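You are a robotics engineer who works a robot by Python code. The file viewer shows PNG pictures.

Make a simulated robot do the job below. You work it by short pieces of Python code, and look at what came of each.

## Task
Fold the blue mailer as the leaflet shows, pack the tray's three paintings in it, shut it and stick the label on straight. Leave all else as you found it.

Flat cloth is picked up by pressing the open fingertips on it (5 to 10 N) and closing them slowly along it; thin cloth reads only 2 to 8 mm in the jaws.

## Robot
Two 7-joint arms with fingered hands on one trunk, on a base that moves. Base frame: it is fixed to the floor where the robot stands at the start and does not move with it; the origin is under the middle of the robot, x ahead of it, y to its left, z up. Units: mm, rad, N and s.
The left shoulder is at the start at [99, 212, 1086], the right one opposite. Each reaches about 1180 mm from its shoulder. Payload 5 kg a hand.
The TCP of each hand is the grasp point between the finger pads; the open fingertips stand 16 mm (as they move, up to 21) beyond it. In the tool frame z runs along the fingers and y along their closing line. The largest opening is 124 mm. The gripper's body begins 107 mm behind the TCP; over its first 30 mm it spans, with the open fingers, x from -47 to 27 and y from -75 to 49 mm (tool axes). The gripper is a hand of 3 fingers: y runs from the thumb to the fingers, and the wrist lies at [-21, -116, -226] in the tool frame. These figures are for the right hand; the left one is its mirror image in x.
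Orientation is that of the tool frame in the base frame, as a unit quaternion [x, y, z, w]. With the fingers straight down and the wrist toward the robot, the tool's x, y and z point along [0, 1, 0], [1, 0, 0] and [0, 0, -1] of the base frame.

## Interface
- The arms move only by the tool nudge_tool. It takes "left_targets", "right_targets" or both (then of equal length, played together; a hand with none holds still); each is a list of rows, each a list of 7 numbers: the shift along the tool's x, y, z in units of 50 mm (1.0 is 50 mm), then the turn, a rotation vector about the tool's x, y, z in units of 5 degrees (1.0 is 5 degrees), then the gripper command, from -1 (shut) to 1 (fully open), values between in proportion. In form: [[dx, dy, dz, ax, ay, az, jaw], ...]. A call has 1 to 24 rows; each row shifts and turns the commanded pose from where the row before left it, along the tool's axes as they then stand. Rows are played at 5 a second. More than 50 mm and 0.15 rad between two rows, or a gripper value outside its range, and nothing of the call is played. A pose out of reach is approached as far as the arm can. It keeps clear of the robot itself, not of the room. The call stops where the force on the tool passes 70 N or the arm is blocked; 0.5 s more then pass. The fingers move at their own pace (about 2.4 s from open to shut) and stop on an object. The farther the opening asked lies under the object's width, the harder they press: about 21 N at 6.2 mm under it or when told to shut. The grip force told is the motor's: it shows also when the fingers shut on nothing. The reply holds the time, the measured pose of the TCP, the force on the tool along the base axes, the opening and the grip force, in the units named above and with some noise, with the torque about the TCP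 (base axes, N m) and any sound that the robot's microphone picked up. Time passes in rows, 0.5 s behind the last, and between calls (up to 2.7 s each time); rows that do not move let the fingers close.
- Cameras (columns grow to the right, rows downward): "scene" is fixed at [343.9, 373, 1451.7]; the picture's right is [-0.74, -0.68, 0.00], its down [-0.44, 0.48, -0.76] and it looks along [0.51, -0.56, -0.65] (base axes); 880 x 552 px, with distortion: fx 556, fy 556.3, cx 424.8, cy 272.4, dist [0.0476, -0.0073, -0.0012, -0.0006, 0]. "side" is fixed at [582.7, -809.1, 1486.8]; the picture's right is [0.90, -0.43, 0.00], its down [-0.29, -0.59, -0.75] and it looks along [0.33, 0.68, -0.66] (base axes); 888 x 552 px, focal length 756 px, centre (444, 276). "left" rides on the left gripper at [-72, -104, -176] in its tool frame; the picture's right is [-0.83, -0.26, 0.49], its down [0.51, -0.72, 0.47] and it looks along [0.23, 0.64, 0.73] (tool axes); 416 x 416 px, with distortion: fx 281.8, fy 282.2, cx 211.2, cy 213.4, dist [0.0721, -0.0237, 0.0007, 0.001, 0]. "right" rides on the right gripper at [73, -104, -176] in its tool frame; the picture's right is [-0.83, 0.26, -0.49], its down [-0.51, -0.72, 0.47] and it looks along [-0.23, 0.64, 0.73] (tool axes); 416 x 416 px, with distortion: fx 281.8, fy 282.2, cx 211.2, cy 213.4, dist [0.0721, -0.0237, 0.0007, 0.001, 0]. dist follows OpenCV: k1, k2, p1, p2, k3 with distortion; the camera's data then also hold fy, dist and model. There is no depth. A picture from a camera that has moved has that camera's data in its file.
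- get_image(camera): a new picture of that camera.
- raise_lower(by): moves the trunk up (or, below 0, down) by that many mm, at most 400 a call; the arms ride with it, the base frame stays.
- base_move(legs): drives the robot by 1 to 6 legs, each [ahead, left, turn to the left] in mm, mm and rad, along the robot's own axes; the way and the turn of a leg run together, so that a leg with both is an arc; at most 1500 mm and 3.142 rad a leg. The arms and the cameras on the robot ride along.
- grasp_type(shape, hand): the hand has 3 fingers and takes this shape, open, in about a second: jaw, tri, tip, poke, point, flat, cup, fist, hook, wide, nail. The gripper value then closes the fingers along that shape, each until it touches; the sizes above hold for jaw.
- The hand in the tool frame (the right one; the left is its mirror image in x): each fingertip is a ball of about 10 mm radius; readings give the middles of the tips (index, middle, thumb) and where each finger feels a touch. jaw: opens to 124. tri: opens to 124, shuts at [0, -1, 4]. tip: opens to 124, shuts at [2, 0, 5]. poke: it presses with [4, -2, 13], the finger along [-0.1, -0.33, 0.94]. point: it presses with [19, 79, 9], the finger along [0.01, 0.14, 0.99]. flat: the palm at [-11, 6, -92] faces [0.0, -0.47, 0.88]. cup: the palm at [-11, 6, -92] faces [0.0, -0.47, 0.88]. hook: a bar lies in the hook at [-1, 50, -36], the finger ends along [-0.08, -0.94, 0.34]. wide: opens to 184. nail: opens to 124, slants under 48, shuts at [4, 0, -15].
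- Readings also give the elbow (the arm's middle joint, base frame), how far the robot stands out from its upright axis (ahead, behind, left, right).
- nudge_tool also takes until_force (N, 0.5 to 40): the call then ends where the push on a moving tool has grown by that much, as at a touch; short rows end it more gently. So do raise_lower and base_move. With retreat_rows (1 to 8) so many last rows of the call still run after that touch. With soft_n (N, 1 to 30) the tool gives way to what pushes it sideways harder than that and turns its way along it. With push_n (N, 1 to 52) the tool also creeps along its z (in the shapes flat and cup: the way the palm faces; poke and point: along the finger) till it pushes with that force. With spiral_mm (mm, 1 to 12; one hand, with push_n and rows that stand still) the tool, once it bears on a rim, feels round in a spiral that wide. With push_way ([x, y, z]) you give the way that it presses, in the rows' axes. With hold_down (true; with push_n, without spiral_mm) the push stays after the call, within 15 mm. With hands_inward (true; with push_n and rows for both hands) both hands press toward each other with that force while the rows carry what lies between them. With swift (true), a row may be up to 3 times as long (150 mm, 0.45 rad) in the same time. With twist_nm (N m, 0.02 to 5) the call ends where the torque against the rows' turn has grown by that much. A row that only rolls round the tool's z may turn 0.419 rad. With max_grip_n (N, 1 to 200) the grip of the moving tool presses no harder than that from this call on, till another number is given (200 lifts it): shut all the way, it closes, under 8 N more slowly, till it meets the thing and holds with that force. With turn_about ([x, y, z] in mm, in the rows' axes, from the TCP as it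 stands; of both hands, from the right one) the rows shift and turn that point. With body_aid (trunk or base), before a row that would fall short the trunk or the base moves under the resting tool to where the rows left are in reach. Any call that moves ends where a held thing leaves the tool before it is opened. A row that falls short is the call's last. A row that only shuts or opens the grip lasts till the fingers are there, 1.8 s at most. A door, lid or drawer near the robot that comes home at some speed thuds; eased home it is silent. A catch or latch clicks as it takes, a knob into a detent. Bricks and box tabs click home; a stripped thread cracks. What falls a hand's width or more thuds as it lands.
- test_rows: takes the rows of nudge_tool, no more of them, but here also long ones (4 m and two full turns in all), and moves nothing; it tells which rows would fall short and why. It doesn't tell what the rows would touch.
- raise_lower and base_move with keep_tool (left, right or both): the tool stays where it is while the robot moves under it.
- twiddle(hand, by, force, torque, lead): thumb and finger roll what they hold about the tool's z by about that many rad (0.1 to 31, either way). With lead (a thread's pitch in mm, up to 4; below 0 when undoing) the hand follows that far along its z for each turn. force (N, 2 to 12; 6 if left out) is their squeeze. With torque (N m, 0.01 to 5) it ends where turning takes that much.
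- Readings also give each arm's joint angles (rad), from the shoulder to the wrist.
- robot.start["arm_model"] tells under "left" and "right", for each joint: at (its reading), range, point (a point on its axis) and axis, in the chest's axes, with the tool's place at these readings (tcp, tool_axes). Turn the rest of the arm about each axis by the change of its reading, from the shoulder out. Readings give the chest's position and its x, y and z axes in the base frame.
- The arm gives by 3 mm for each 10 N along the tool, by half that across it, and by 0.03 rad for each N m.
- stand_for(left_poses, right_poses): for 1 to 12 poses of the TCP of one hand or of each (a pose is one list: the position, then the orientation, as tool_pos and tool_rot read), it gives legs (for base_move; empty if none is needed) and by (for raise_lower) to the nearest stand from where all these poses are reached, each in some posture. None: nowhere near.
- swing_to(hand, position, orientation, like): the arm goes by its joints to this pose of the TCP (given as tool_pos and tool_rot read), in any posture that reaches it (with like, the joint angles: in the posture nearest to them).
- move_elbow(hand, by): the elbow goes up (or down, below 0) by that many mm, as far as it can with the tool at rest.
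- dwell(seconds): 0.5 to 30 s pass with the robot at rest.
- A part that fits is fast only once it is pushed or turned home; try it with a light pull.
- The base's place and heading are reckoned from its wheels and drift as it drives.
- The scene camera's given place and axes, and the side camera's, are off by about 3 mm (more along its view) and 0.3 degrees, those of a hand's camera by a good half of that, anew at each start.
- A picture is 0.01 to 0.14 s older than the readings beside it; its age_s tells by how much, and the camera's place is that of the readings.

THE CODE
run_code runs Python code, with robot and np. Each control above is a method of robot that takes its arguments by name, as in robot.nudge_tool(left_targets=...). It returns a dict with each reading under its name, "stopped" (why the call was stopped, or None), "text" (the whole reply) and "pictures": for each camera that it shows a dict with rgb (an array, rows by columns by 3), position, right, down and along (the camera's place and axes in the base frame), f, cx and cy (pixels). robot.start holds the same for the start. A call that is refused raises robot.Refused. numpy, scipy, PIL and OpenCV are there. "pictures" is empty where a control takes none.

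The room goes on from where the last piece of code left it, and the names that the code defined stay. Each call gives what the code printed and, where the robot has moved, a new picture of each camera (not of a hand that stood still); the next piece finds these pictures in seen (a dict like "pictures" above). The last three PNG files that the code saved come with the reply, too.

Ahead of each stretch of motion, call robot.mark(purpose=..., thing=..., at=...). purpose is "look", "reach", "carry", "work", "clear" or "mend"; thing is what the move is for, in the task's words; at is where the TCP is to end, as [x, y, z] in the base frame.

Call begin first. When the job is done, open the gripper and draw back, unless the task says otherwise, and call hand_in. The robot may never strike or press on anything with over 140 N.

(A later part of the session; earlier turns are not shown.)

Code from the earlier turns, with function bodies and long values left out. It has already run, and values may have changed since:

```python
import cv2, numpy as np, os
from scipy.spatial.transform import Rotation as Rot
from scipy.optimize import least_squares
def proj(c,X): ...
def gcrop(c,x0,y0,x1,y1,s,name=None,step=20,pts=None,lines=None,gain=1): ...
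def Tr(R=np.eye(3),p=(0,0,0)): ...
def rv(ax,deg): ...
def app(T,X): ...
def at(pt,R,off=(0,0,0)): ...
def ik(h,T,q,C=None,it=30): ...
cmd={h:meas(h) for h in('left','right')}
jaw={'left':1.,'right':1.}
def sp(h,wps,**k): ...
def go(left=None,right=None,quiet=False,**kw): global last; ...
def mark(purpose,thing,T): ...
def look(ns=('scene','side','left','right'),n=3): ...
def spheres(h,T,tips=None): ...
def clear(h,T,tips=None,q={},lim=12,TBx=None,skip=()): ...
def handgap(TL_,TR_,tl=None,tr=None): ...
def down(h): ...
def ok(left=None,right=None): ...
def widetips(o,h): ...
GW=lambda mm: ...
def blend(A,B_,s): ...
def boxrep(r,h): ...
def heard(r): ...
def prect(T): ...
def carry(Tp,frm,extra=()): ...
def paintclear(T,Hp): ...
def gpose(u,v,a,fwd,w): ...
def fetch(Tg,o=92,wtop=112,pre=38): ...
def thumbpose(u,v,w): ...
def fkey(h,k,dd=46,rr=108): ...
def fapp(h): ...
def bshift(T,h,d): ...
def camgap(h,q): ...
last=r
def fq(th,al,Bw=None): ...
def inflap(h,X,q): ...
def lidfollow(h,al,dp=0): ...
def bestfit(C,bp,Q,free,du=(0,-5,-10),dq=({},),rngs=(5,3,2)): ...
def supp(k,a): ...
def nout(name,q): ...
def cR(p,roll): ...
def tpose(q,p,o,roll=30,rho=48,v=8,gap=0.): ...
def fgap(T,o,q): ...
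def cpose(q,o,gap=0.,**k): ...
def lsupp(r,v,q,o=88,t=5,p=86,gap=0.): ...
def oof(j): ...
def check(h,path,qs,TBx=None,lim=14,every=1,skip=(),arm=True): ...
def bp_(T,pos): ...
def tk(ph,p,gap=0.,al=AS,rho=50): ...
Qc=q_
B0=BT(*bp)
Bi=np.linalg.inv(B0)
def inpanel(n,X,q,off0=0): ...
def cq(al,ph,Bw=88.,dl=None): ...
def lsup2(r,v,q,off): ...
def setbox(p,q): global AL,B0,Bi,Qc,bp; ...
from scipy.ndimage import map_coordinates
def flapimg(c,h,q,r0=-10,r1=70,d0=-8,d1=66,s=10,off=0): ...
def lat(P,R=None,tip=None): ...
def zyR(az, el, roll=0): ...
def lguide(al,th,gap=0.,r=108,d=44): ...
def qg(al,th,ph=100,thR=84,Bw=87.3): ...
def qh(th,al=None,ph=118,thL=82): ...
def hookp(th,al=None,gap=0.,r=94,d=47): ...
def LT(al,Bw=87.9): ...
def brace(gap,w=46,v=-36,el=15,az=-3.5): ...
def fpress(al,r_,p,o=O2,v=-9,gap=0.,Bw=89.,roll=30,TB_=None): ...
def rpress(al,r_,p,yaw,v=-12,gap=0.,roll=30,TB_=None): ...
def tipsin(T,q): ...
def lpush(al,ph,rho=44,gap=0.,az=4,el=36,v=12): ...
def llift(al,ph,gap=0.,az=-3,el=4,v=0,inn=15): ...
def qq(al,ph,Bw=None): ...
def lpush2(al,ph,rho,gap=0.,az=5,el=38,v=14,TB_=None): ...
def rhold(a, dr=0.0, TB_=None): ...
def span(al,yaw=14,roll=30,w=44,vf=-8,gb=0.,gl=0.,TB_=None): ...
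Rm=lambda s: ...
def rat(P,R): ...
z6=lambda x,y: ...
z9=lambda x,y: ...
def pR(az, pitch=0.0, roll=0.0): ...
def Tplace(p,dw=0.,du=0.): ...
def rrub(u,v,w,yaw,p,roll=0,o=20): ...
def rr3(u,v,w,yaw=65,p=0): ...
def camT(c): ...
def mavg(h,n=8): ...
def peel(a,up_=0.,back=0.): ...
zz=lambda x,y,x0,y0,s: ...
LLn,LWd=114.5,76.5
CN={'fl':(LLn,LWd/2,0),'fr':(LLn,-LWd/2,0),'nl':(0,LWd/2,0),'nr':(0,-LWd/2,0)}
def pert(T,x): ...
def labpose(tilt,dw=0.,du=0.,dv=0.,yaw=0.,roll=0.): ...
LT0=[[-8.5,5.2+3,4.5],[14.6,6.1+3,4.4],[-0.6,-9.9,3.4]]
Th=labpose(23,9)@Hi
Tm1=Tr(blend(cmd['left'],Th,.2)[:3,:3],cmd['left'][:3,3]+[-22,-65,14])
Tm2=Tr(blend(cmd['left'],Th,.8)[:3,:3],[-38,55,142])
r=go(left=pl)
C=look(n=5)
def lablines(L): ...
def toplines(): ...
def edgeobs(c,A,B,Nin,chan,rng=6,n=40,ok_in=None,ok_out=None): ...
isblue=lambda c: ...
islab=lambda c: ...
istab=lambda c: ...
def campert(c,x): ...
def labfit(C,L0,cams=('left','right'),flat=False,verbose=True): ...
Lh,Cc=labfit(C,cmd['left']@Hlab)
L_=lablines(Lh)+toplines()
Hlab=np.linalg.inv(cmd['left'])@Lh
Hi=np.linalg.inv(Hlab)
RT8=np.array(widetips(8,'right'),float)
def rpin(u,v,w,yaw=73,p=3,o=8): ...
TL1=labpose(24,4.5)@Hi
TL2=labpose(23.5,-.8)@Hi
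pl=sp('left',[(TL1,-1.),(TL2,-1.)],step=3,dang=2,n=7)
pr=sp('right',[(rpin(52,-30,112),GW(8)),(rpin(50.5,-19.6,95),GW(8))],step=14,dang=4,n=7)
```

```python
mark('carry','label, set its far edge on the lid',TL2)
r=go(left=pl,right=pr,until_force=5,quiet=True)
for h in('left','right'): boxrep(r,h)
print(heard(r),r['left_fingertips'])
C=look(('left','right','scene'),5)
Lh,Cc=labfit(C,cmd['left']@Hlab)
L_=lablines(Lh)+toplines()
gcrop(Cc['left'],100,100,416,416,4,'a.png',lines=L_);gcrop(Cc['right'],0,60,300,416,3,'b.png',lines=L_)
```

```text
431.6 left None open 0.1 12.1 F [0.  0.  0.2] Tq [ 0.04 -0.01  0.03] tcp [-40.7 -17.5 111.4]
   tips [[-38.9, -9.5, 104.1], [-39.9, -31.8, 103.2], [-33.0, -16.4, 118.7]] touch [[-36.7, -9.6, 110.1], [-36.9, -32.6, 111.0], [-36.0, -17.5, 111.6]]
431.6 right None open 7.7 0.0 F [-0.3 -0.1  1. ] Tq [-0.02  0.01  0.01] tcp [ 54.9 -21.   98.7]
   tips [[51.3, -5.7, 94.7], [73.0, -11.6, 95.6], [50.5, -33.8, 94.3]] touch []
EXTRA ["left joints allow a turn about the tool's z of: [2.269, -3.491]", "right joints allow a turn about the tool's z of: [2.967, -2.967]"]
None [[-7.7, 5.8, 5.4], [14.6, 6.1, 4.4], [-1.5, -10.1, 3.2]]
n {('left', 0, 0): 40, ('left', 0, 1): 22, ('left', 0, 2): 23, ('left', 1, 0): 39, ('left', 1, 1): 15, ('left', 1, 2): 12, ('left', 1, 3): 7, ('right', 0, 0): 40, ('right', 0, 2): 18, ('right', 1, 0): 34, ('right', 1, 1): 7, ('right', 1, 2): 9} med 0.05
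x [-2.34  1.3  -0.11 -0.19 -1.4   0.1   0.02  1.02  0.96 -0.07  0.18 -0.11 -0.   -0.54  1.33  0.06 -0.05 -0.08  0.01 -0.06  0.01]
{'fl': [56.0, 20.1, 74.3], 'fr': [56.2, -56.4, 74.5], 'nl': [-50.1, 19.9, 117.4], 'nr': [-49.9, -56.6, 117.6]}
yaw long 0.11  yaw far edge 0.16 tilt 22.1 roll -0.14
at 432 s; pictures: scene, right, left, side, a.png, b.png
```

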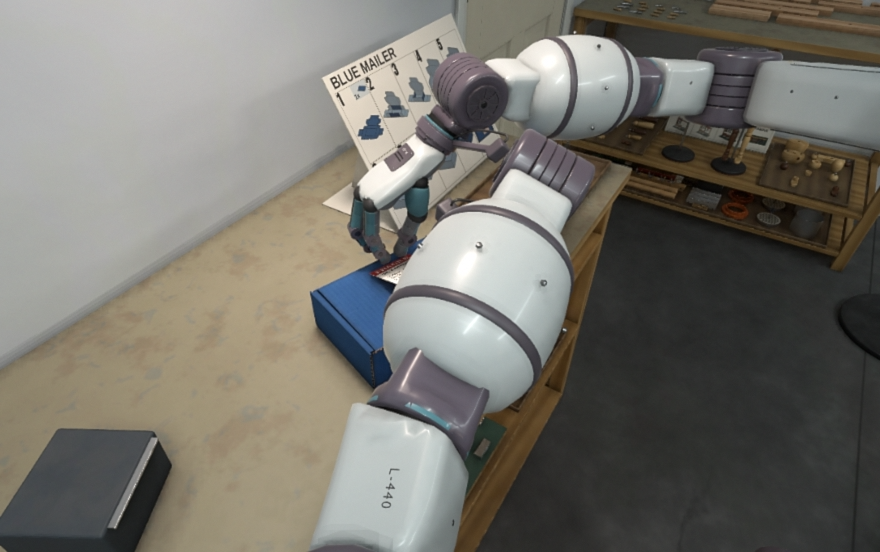

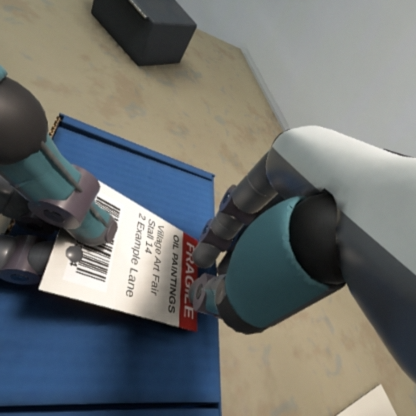

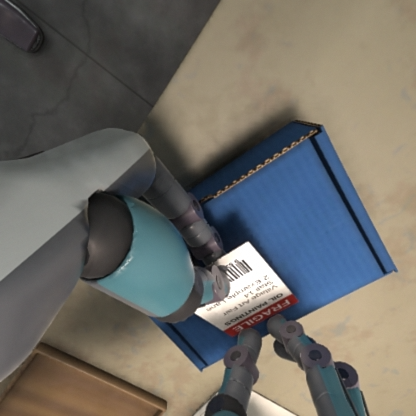

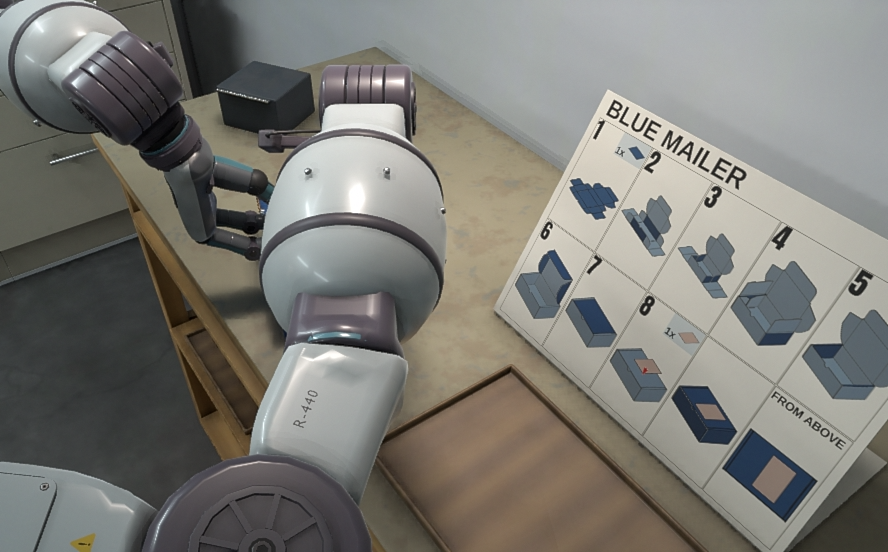

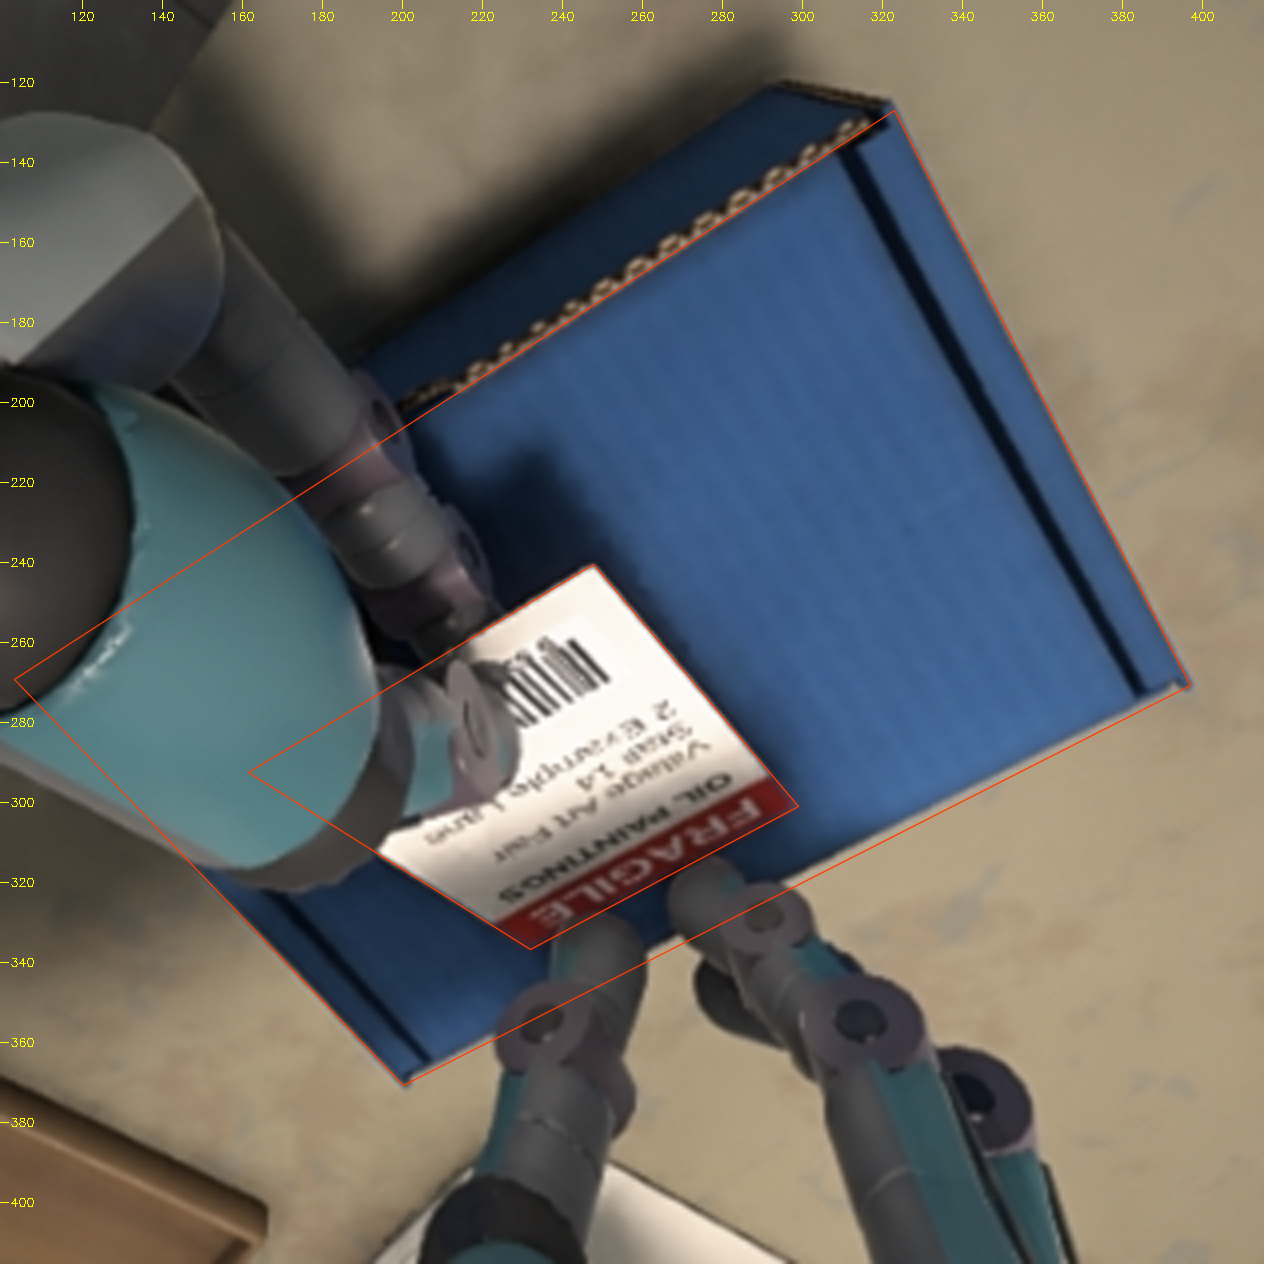

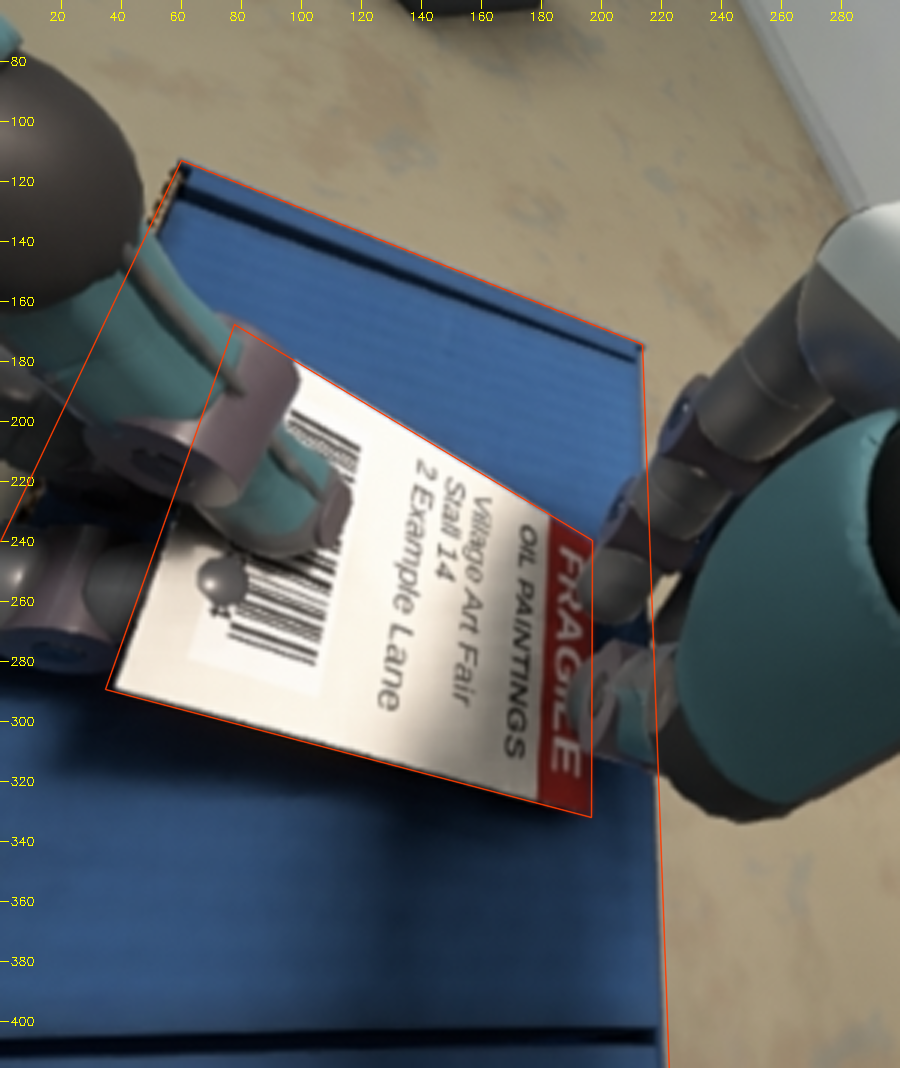

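```python
Lh1=Lh.copy()
mark('work','label, press its far edge on',rpin(50.5,-19.6,89))
r=go(right=[(cmd['right'],jaw['right'])]*5,push_n=4,hold_down=True,push_way=down('right'),quiet=True)
for h in('left','right'): boxrep(r,h)
print(heard(r),r['left_fingertips'])
C=look(('left','right'),5)
Lh,Cc=labfit(C,Lh1)
L_=lablines(Lh)+toplines()
gcrop(Cc['left'],150,200,350,400,6,'a.png',lines=L_);gcrop(Cc['right'],0,130,260,380,4,'b.png',lines=L_)
```

```text
432.8 left None open 0.1 11.7 F [-0.4 -0.3  0.1] Tq [ 0.   -0.03  0.02] tcp [-40.9 -17.6 111.4]
   tips [[-39.1, -9.5, 104.1], [-40.1, -31.8, 103.2], [-33.2, -16.4, 118.7]] touch [[-36.4, -10.1, 110.9], [-37.0, -33.0, 110.5], [-35.9, -17.1, 111.6]]
432.8 right None open 7.9 0.1 F [ 0.1 -0.2  4.7] Tq [-0.07  0.01  0.01] tcp [ 55.4 -21.5  93.7]
   tips [[51.9, -6.2, 89.7], [73.6, -12.1, 90.6], [51.4, -35.1, 89.3]] touch [None, None, [46.9, -36.3, 77.0]]
EXTRA ["right joints allow a turn about the tool's z of: [2.967, -2.967]"]
None [[-7.7, 5.8, 5.4], [14.6, 6.1, 4.4], [-1.5, -10.1, 3.2]]
n {('left', 0, 0): 40, ('left', 0, 1): 22, ('left', 0, 2): 22, ('left', 1, 0): 34, ('left', 1, 1): 16, ('left', 1, 2): 9, ('left', 1, 3): 7, ('right', 0, 0): 40, ('right', 0, 2): 17, ('right', 1, 0): 34, ('right', 1, 1): 6, ('right', 1, 2): 6} med 0.06
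x [-0.35 -0.08 -0.04 -0.01  0.01  0.09 -0.09  0.91  1.05 -0.05  0.17 -0.1   0.17 -0.84  1.03 -0.06 -0.12 -0.06  0.03 -0.06 -0.01]
{'fl': [55.6, 20.2, 74.4], 'fr': [55.9, -56.3, 74.6], 'nl': [-50.5, 19.9, 117.5], 'nr': [-50.2, -56.6, 117.7]}
yaw long 0.20  yaw far edge 0.25 tilt 22.1 roll -0.11
at 433 s; pictures: scene, right, side, a.png, b.png
```

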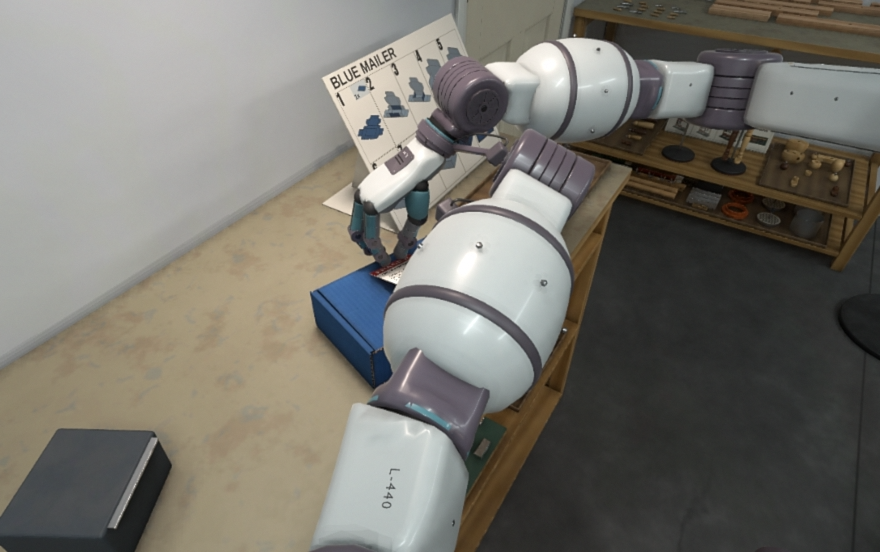

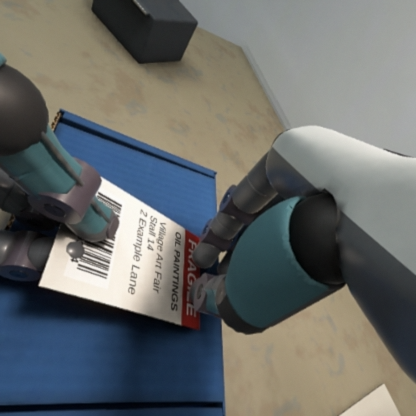

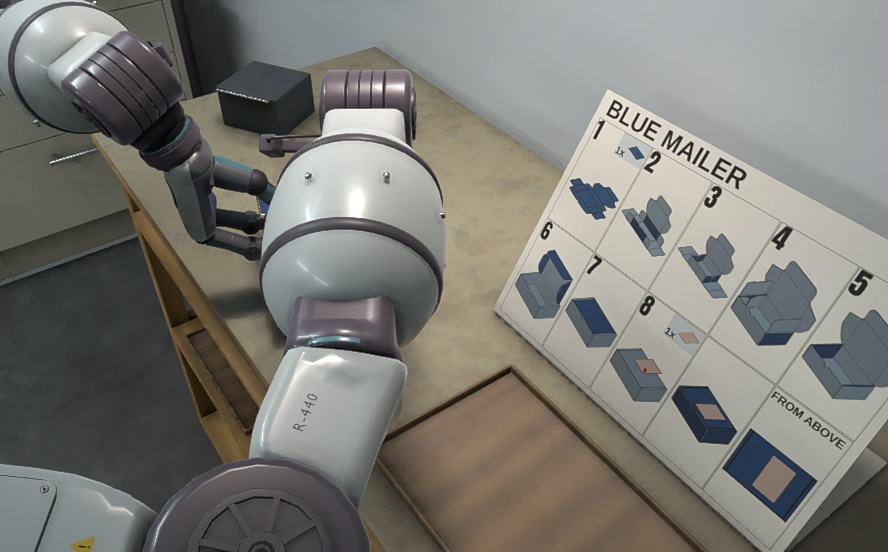

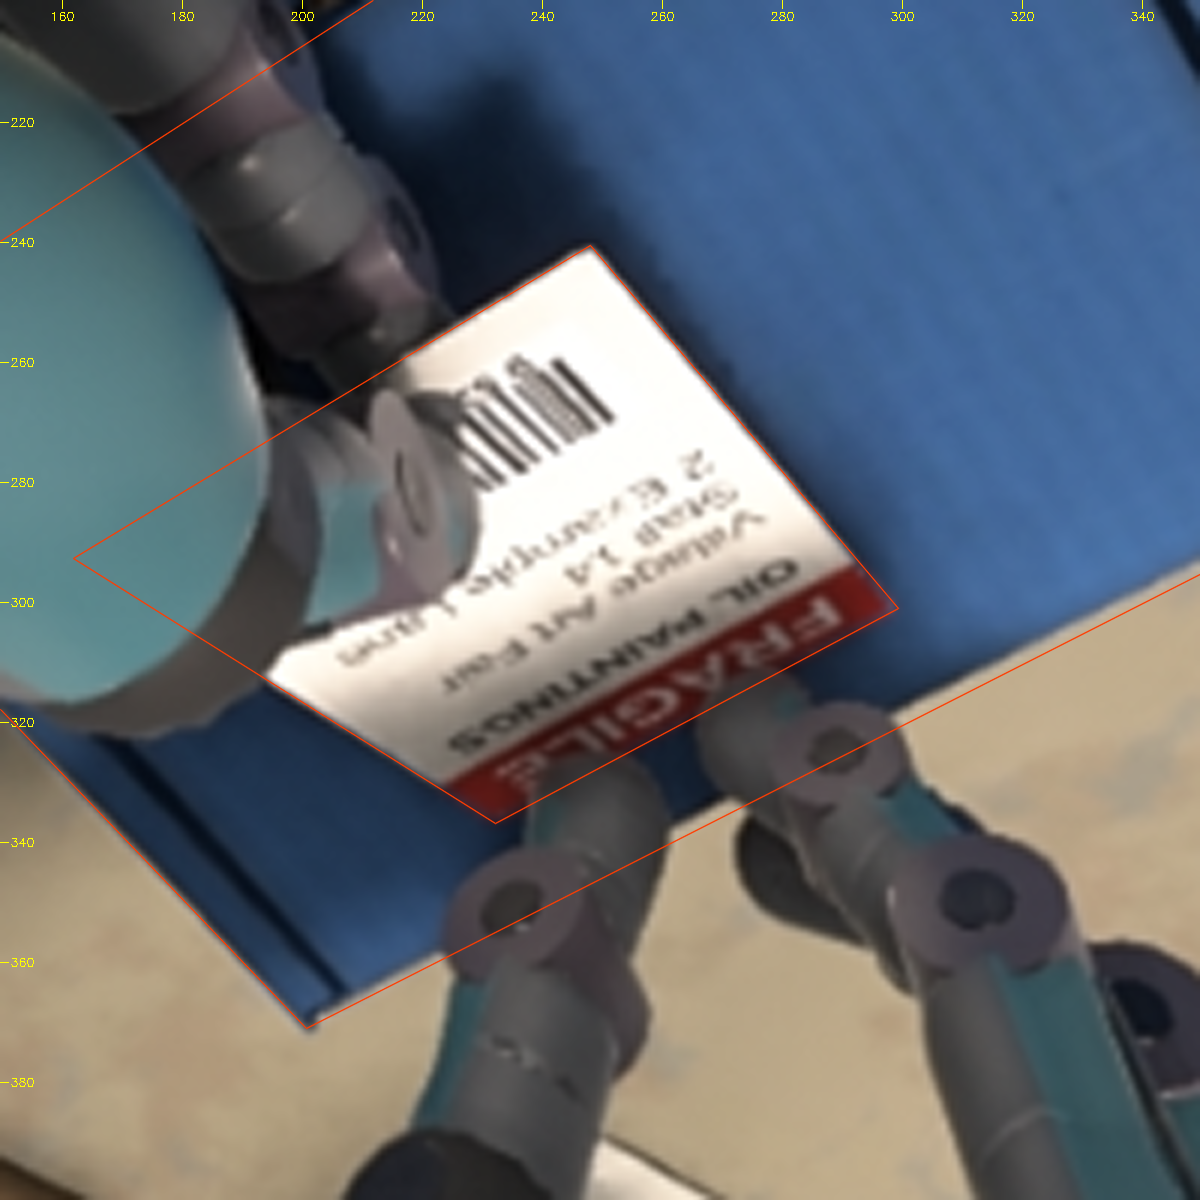

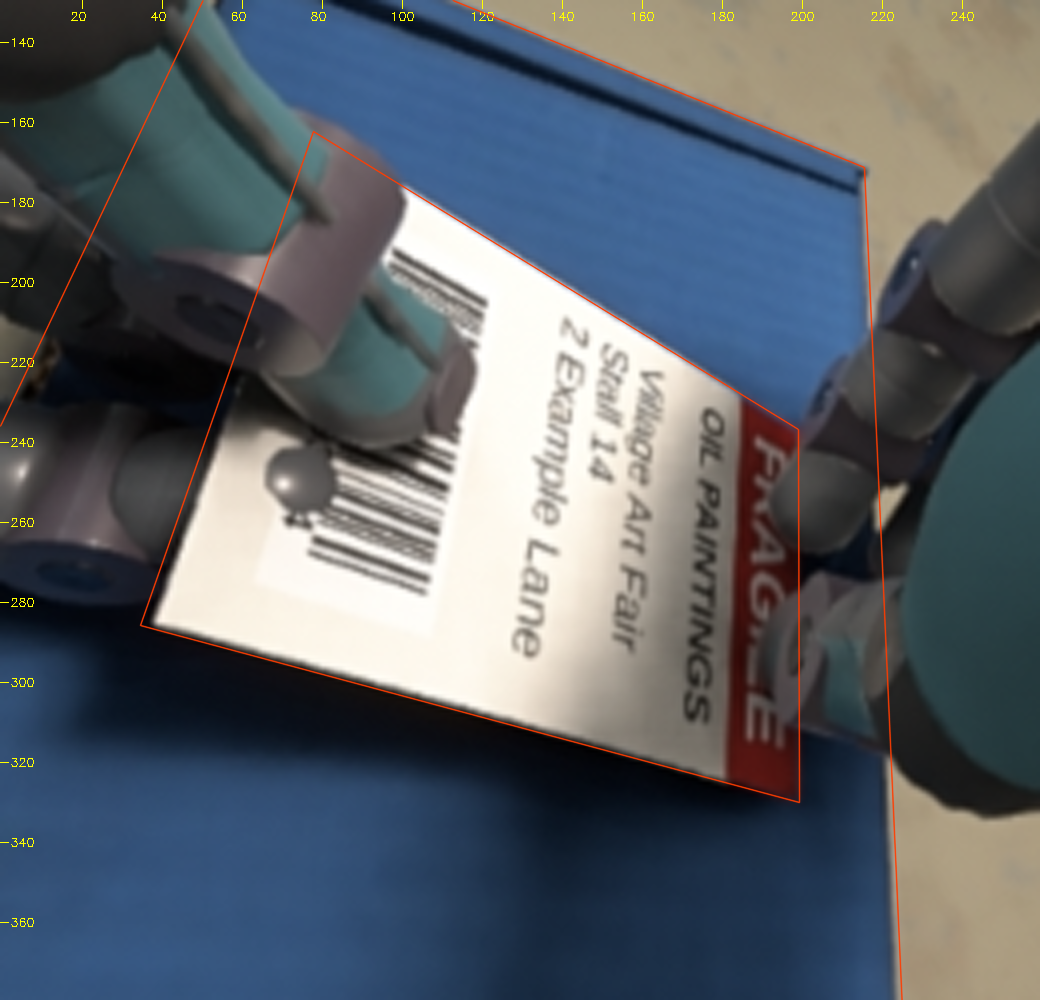

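```python
Rl=(Bi@cmd['left'])[:3,:3];psi0=np.degrees(np.arcsin(-Rl[2,2]));print(psi0,Rl.round(2))
def lunder(u,w,psi,o,v=-20.6):
    return (B0@at((u,v,w),rv((0,1,0),psi-psi0)@Rl,(3.5,o/2+10,4.8)),GW(o))
print('now open6',app(Bi@cmd['left'],(3.5,13,4.8)).round(1))
pl=[(cmd['left'],GW(6))]+[lunder(*a) for a in[(-45.5,96.5,32.5,10),(-49,94.5,35.5,13),(-53,93.5,38,14),(-57.5,93,39,14),(-62,92.5,39,14),(-67,92.3,38.5,14),(-74,92.3,37,14),(-83,92,35,14),(-92,91,33,14),(-96,90,32,14)]]
for T,j in pl:
    tp=widetips(oof(j),'left');P=[app(Bi@T,t) for t in tp];f_=(P[0]+P[1])/2
    d=np.array([56-f_[0],f_[2]-73]);th=np.degrees(np.arctan2(d[1],d[0])+np.arcsin(8.5/np.linalg.norm(d)))
    n=np.array([np.sin(np.radians(th)),np.cos(np.radians(th))])
    print(f_.round(1),'th %.1f'%th,'thumb gap %.1f'%((P[2][[0,2]]-[56,73])@n-9),clear('left',T,tp,Qc,20,B0),handgap(T,cmd['right'],tp,RT8))
```

```text
29.21344426032718 [[-0.   -0.49  0.87]
 [-1.    0.04  0.02]
 [-0.05 -0.87 -0.49]]
now open6 [-43.1 -20.3  97.8]
[-43.1 -20.3  97.8] th 18.8 thumb gap 8.5 {'F': ('m2', 9.3), 'lid': ('m2', 10.4), 'tuck': ('m2', 10.4)} ('wrist', 'cam', 57)
[-45.5 -20.6  96.5] th 17.7 thumb gap 12.1 {'F': ('m2', 10.5), 'lid': ('m2', 11.1), 'tuck': ('m2', 11.1)} ('wrist', 'cam', 50)
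[-49.  -20.6  94.5] th 16.1 thumb gap 14.3 {'F': ('m2', 10.0), 'lid': ('m2', 10.7), 'tuck': ('m2', 10.8)} ('wrist', 'cam', 44)
[-53.  -20.6  93.5] th 15.1 thumb gap 14.6 {'F': ('m2', 10.0), 'lid': ('m2', 10.7), 'tuck': ('m2', 10.7)} ('wrist', 'cam', 41)
[-57.5 -20.6  93. ] th 14.2 thumb gap 14.2 {'F': ('m2', 10.0), 'lid': ('m3', 10.7), 'tuck': ('m2', 11.2)} ('wrist', 'cam', 42)
[-62.  -20.6  92.5] th 13.5 thumb gap 14.1 {'F': ('m3', 10.4), 'lid': ('m3', 10.2), 'tuck': ('m3', 11.2)} ('wrist', 'cam', 45)
[-67.  -20.6  92.3] th 12.8 thumb gap 14.0 {'F': ('m3', 9.9), 'lid': ('m3', 10.1), 'tuck': ('m3', 10.5)} ('wrist', 'cam', 49)
[-74.  -20.6  92.3] th 12.2 thumb gap 14.2 {'F': ('m3', 9.6), 'lid': ('m3', 10.1), 'tuck': ('m3', 10.1)} ('wrist', 'cam', 59)
[-83.  -20.6  92. ] th 11.3 thumb gap 14.4 {'F': ('m3', 10.0), 'lid': ('m3', 11.7), 'tuck': ('m3', 11.7)} ('wrist', 'cam', 72)
[-92.  -20.6  91. ] th 10.2 thumb gap 14.6 {'F': ('m3', 13.3), 'lid': ('m3', 15.7), 'tuck': ('m3', 15.7)} ('wrist', 'cam', 85)
[-96.  -20.6  90. ] th 9.6 thumb gap 14.7 {'F': ('m3', 15.2), 'lid': ('m3', 17.9), 'tuck': ('m3', 17.9)} ('wrist', 'cam', 91)
at 433 s; pictures: none, as the robot has not moved
```

```python
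def lthumb(u,w,psi,o,v=-18.): return (B0@at((u,v,w),rv((0,1,0),psi-psi0)@Rl,(0,-(o/2+10),3)),GW(o))
pl=[(cmd['left'],GW(6))]+[lunder(*a) for a in[(-45.5,96.5,33,10),(-49,94,37,13),(-53,92,40.5,14),(-57.5,91,42.5,14),(-62,90.3,43,14),(-67,90,42.5,14),(-74,90,41,14),(-84,90,39,14),(-96,87,37,12),(-107,76,35,8),(-111,60,34,6)]]+[lthumb(-96,66,33,5),lthumb(-93.5,59,33,5),lthumb(-92.5,57,33,5)]
q=np.array(last['left_joint angles'])
for T,j in pl:
    tp=widetips(oof(j),'left');P=[app(Bi@T,t) for t in tp];q,e,_=ik('left',T,q)
    print(((P[0]+P[1])/2).round(1),P[2].round(1),clear('left',T,tp,Qc,16,B0),handgap(T,cmd['right'],tp,RT8),camgap('left',q))
print([handgap(pl[-1][0],rpin(u,-19.6,83,73,1.5),widetips(5,'left'),RT8) for u in(0,-25,-50)],[handgap(pl[-1][0],rpin(u,-19.6,83,80,1.5,30),widetips(5,'left'),widetips(30,'right')) for u in(0,-25,-50)])
print(ok(left=pl))
```

```text
[-43.1 -20.3  97.8] [-32.  -17.9 121.5] {'F': ('m2', 9.3), 'lid': ('m2', 10.4), 'tuck': ('m2', 10.4)} ('wrist', 'cam', 57) 20.2
[-45.5 -20.6  96.5] [-30.6 -18.4 122.8] {'F': ('m2', 10.7), 'lid': ('m2', 11.4), 'tuck': ('m2', 11.4)} ('wrist', 'cam', 48) 19.8
[-49.  -20.6  94. ] [-30.5 -18.5 121.6] {'F': ('m2', 10.3), 'lid': ('m2', 10.7), 'tuck': ('m2', 10.9)} ('wrist', 'cam', 41) 19.5
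[-53.  -20.6  92. ] [-32.2 -18.5 119.1] {'F': ('m2', 9.5), 'lid': ('m3', 9.7), 'tuck': ('m2', 10.1)} ('wrist', 'cam', 35) 19.1
[-57.5 -20.6  91. ] [-35.8 -18.5 117.4] {'F': ('m2', 9.3), 'lid': ('m3', 8.7), 'tuck': ('m2', 10.5)} ('wrist', 'cam', 33) 18.5
[-62.  -20.6  90.3] [-40.1 -18.5 116.5] {'F': ('m3', 9.3), 'lid': ('m3', 8.0), 'tuck': ('m3', 9.5)} ('wrist', 'cam', 34) 17.9
[-67.  -20.6  90. ] [-45.3 -18.5 116.4] {'F': ('m3', 8.1), 'lid': ('m3', 7.8), 'tuck': ('m3', 8.7)} ('wrist', 'cam', 39) 17.1
[-74.  -20.6  90. ] [-53.  -18.5 117. ] {'F': ('m3', 7.3), 'lid': ('m3', 7.8), 'tuck': ('m3', 7.8)} ('wrist', 'cam', 47) 16.1
[-84.  -20.6  90. ] [-64.  -18.5 117.7] {'F': ('m3', 8.5), 'lid': ('m3', 10.3), 'tuck': ('m3', 10.3)} ('wrist', 'cam', 60) 14.6
[-96.  -20.6  87. ] [-78.1 -18.4 113.8] {'F': ('m3', 13.3)} ('wrist', 'cam', 75) 13.0
[-107.   -20.6   76. ] [-92.4 -18.3 100.1] {} ('wrist', 'cam', 89) 12.2
[-111.   -20.6   60. ] [-97.9 -18.2  82.7] {'F': ('t3', 11.4), 'lid': ('t3', 14.3), 'tuck': ('t3', 14.3)} ('wrist', 'cam', 95) 12.9
[-108.2  -20.4   44. ] [-96. -18.  66.] {'F': ('t3', 6.3), 'lid': ('t3', 9.6), 'tuck': ('t3', 9.2)} ('wrist', 'cam', 96) 14.7
[-105.7  -20.4   37. ] [-93.5 -18.   59. ] {'F': ('t3', 3.8), 'lid': ('t3', 9.6), 'tuck': ('t3', 6.8)} ('wrist', 'cam', 94) 15.6
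[-104.7  -20.4   35. ] [-92.5 -18.   57. ] {'F': ('t3', 2.8), 'lid': ('t3', 9.8), 'tuck': ('t3', 5.8)} ('wrist', 'cam', 93) 16.0
[('wrist', 'cam', 47), ('wrist', 'cam', 25), ('wrist', 'cam', 5)] [('wrist', 'cam', 63), ('wrist', 'cam', 42), ('wrist', 'cam', 22)]
True
at 433 s; pictures: scene, side
```

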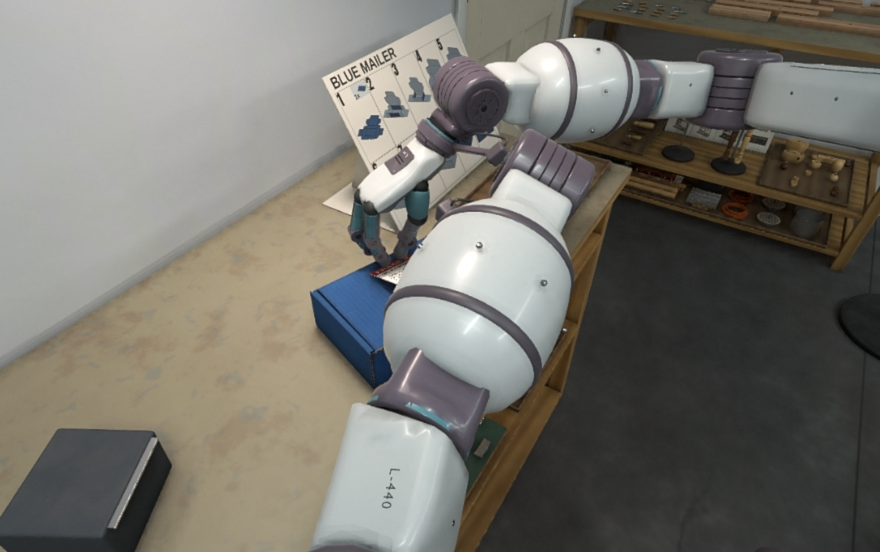

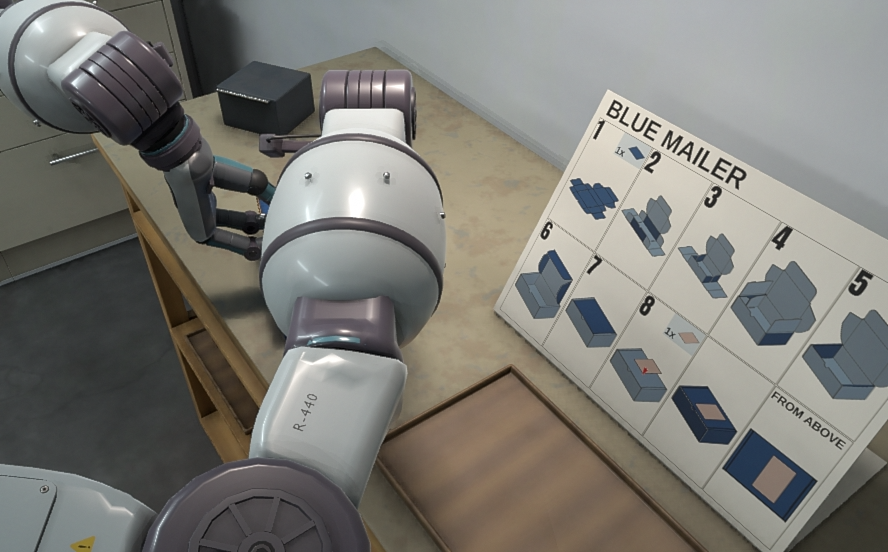

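```python
mark('clear','label, let it down and slide out',pl[9][0])
r=go(left=pl[:10],until_force=4,quiet=True)
for h in('left','right'): boxrep(r,h)
print(heard(r))
C=look(('left','right'),5)
L_=lablines(labpose(0,1,-1,1.3))+toplines()
gcrop(C['left'],100,100,416,416,4,'a.png',lines=L_);gcrop(C['right'],0,130,260,380,4,'b.png',lines=L_)
```

```text
436.6 left None open 11.9 0.1 F [-0.2 -0.5  0.3] Tq [ 0.01  0.01 -0.01] tcp [-89.7 -19.  102.6]
   tips [[-94.8, -11.0, 87.3], [-95.3, -34.3, 85.7], [-77.2, -19.0, 114.1]] touch []
436.6 right None open 8.3 0.0 F [-0.8 -1.8  3.4] Tq [-0.06  0.03  0.  ] tcp [ 54.6 -21.5  88.9]
   tips [[51.1, -6.3, 84.9], [72.8, -12.2, 85.7], [50.4, -35.8, 84.5]] touch [None, None, [44.0, -38.4, 70.9]]
EXTRA ["left joints allow a turn about the tool's z of: [2.269, -5.585]"]
None
at 437 s; pictures: scene, right, left, side, a.png, b.png
```

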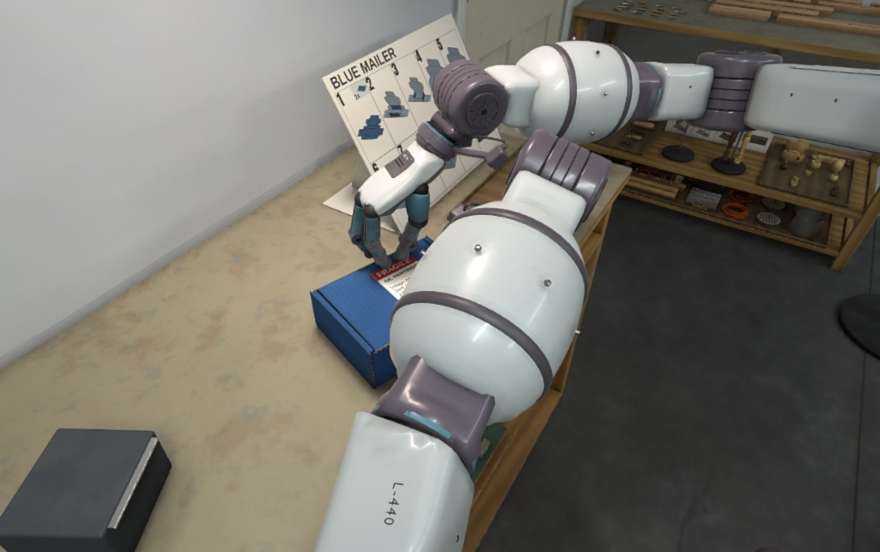

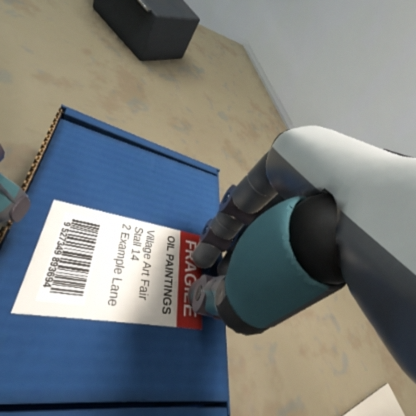

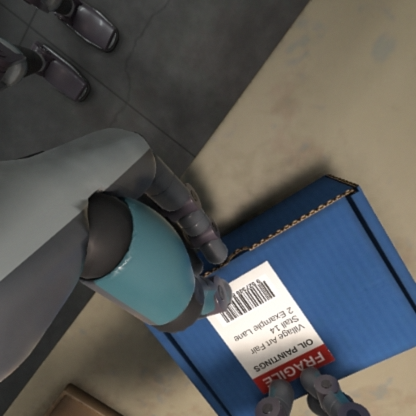

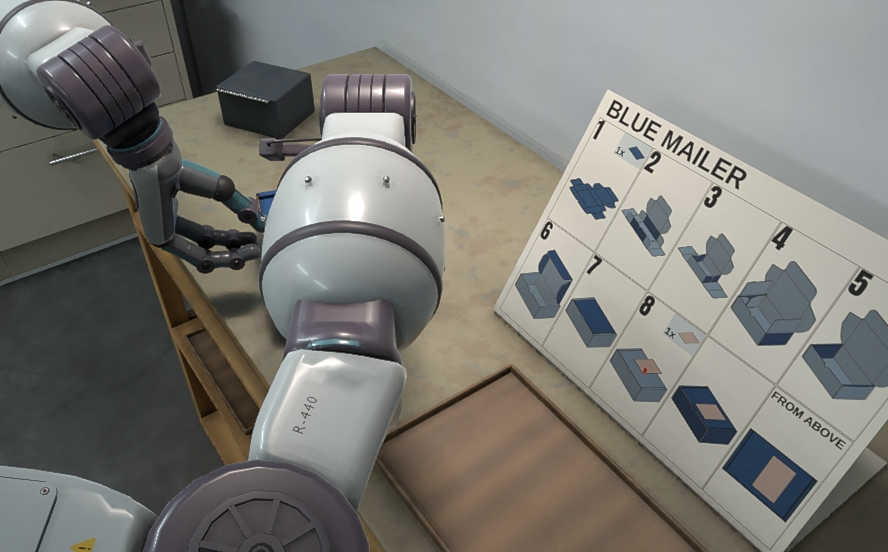

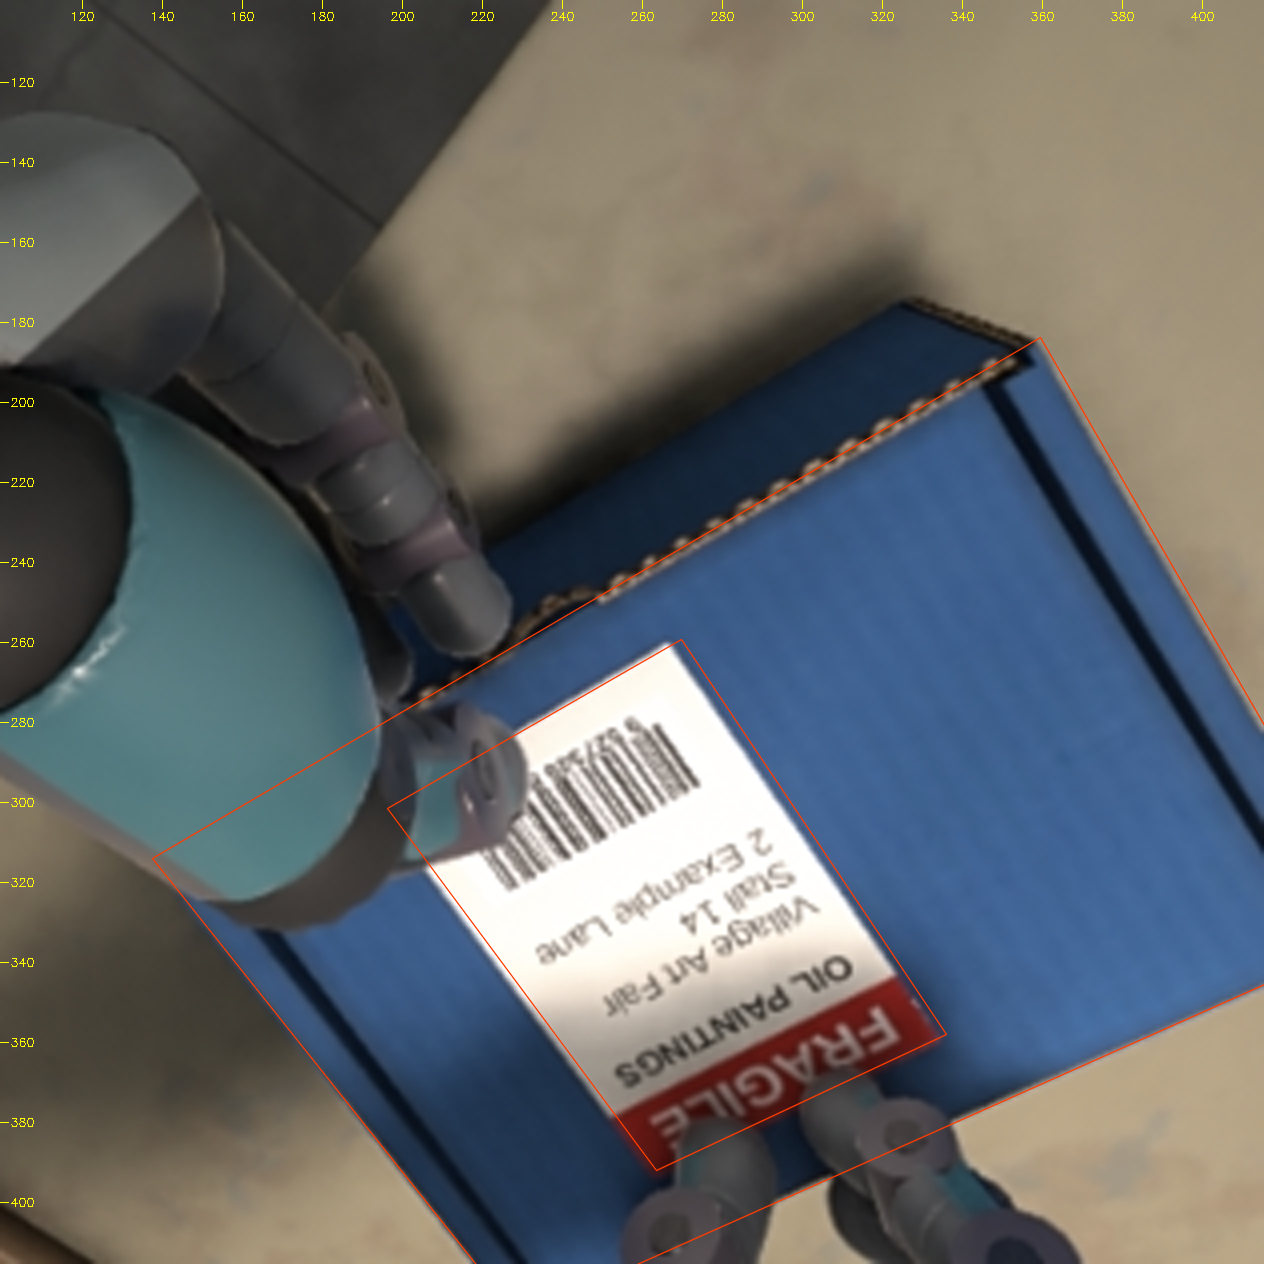

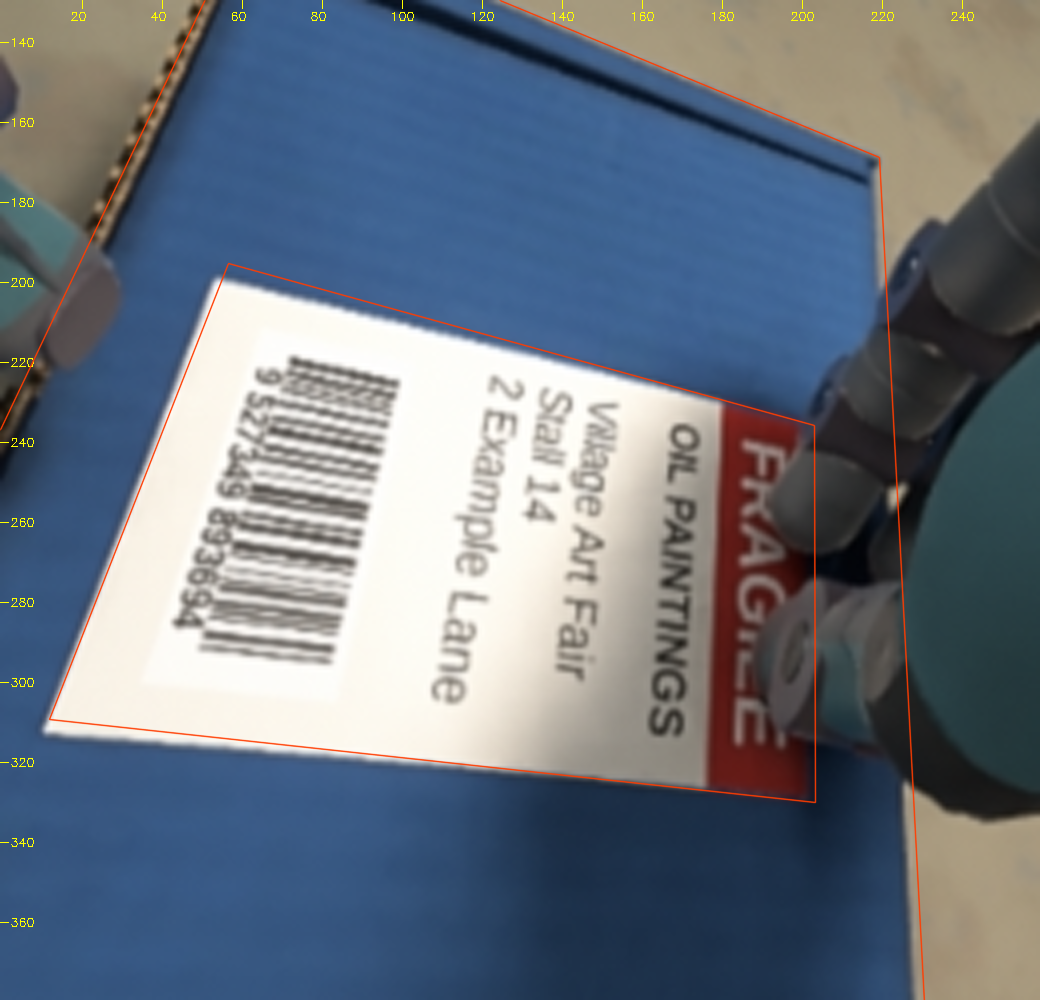

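```python
Lh,Cc=labfit(C,labpose(-.7,1,-1,.5,.5))
L_=lablines(Lh)+toplines()
gcrop(Cc['left'],100,100,416,416,4,'a.png',lines=L_);gcrop(Cc['right'],0,80,260,416,3,'b.png',lines=L_)
def lthumb(u,w,psi,o,v=-18.,yaw=0): return (B0@at((u,v,w),rv((0,0,1),yaw)@rv((0,1,0),psi-psi0)@Rl,(0,-(o/2+10),3)),GW(o))
pl=sp('left',[lthumb(-95,96,35,8,-17,-9),lthumb(-96,70,33,5,-16,-19),lthumb(-92.3,55,33,5,-16,-22)],step=14,dang=5,off=(0,-13,3))
q=np.array(last['left_joint angles'])
for T,j in pl:
    tp=widetips(oof(j),'left');P=[app(Bi@T,t) for t in tp];q,e,_=ik('left',T,q)
    print(((P[0]+P[1])/2).round(1),P[2].round(1),clear('left',T,tp,Qc,16,B0),handgap(T,cmd['right'],tp,RT8),camgap('left',q),q.round(1))
print([handgap(pl[-1][0],rpin(u,-19.6,83,73,1.5),widetips(5,'left'),RT8) for u in(0,-25,-50)],[handgap(pl[-1][0],rpin(u,-19.6,83,80,1.5,30),widetips(5,'left'),widetips(30,'right')) for u in(0,-25,-50)])
```

```text
n {('left', 0, 0): 23, ('left', 0, 1): 31, ('left', 0, 2): 19, ('left', 1, 0): 25, ('left', 1, 1): 33, ('left', 1, 2): 13, ('left', 1, 3): 21, ('right', 0, 0): 40, ('right', 0, 2): 13, ('right', 1, 0): 29, ('right', 1, 1): 32, ('right', 1, 2): 6, ('right', 1, 3): 40} med 0.05
x [-1.18 -0.09 -1.35  0.08 -1.05  0.07 -0.58  2.5   0.69 -0.12  0.23 -0.21 -0.79 -1.18  2.06 -0.04 -0.05 -0.04 -0.08  0.03  0.25]
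{'fl': [54.6, 19.2, 73.6], 'fr': [55.4, -57.3, 73.5], 'nl': [-59.8, 18.0, 70.1], 'nr': [-59.1, -58.5, 70.0]}
yaw long 0.57  yaw far edge 0.58 tilt -1.8 roll 0.07
[-101.1  -19.6   83.9] [-83.9 -18.1 110. ] {} ('wrist', 'cam', 84) 16.8 [ 1.7  0.6 -1.3  2.2  1.1 -1.7 -2.1]
[-108.7  -17.9   76.6] [-93.  -17.4 101.4] {} ('wrist', 'cam', 98) 25.0 [ 1.7  0.7 -1.3  2.2  1.1 -1.6 -2.2]
[-109.6  -16.4   68. ] [-95.2 -16.7  91.7] {'F': ('t3', 15.0)} ('wrist', 'cam', 107) 33.9 [ 1.7  0.7 -1.3  2.2  1.  -1.6 -2.2]
[-109.   -15.1   57.5] [-95.7 -16.2  80.3] {'F': ('t3', 8.3), 'lid': ('t3', 11.2), 'tuck': ('t3', 11.2)} ('wrist', 'cam', 114) 38.7 [ 1.7  0.7 -1.3  2.2  1.  -1.5 -2.3]
[-108.2  -14.3   46.3] [-95.9 -16.   68.4] {'F': ('t3', 6.2), 'lid': ('t3', 9.2), 'tuck': ('t3', 9.1)} ('wrist', 'cam', 121) 41.6 [ 1.7  0.7 -1.3  2.2  1.  -1.5 -2.4]
[-106.   -13.9   37.3] [-93.7 -16.   59.3] {'F': ('t3', 4.0), 'lid': ('t3', 9.6), 'tuck': ('t3', 7.0)} ('wrist', 'cam', 121) 42.7 [ 1.7  0.7 -1.3  2.2  1.  -1.4 -2.5]
[-104.5  -13.7   33. ] [-92.3 -16.   55. ] {'F': ('t3', 2.6), 'lid': ('t3', 10.8), 'tuck': ('t3', 5.6)} ('wrist', 'cam', 121) 43.1 [ 1.7  0.8 -1.4  2.2  1.  -1.4 -2.5]
[('t3', 'i3', 74), ('t3', 'i3', 51), ('t3', 'i3', 29)] [('t3', 'i3', 76), ('t3', 'i3', 53), ('t3', 'i3', 32)]
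at 437 s; pictures: a.png, b.png
```

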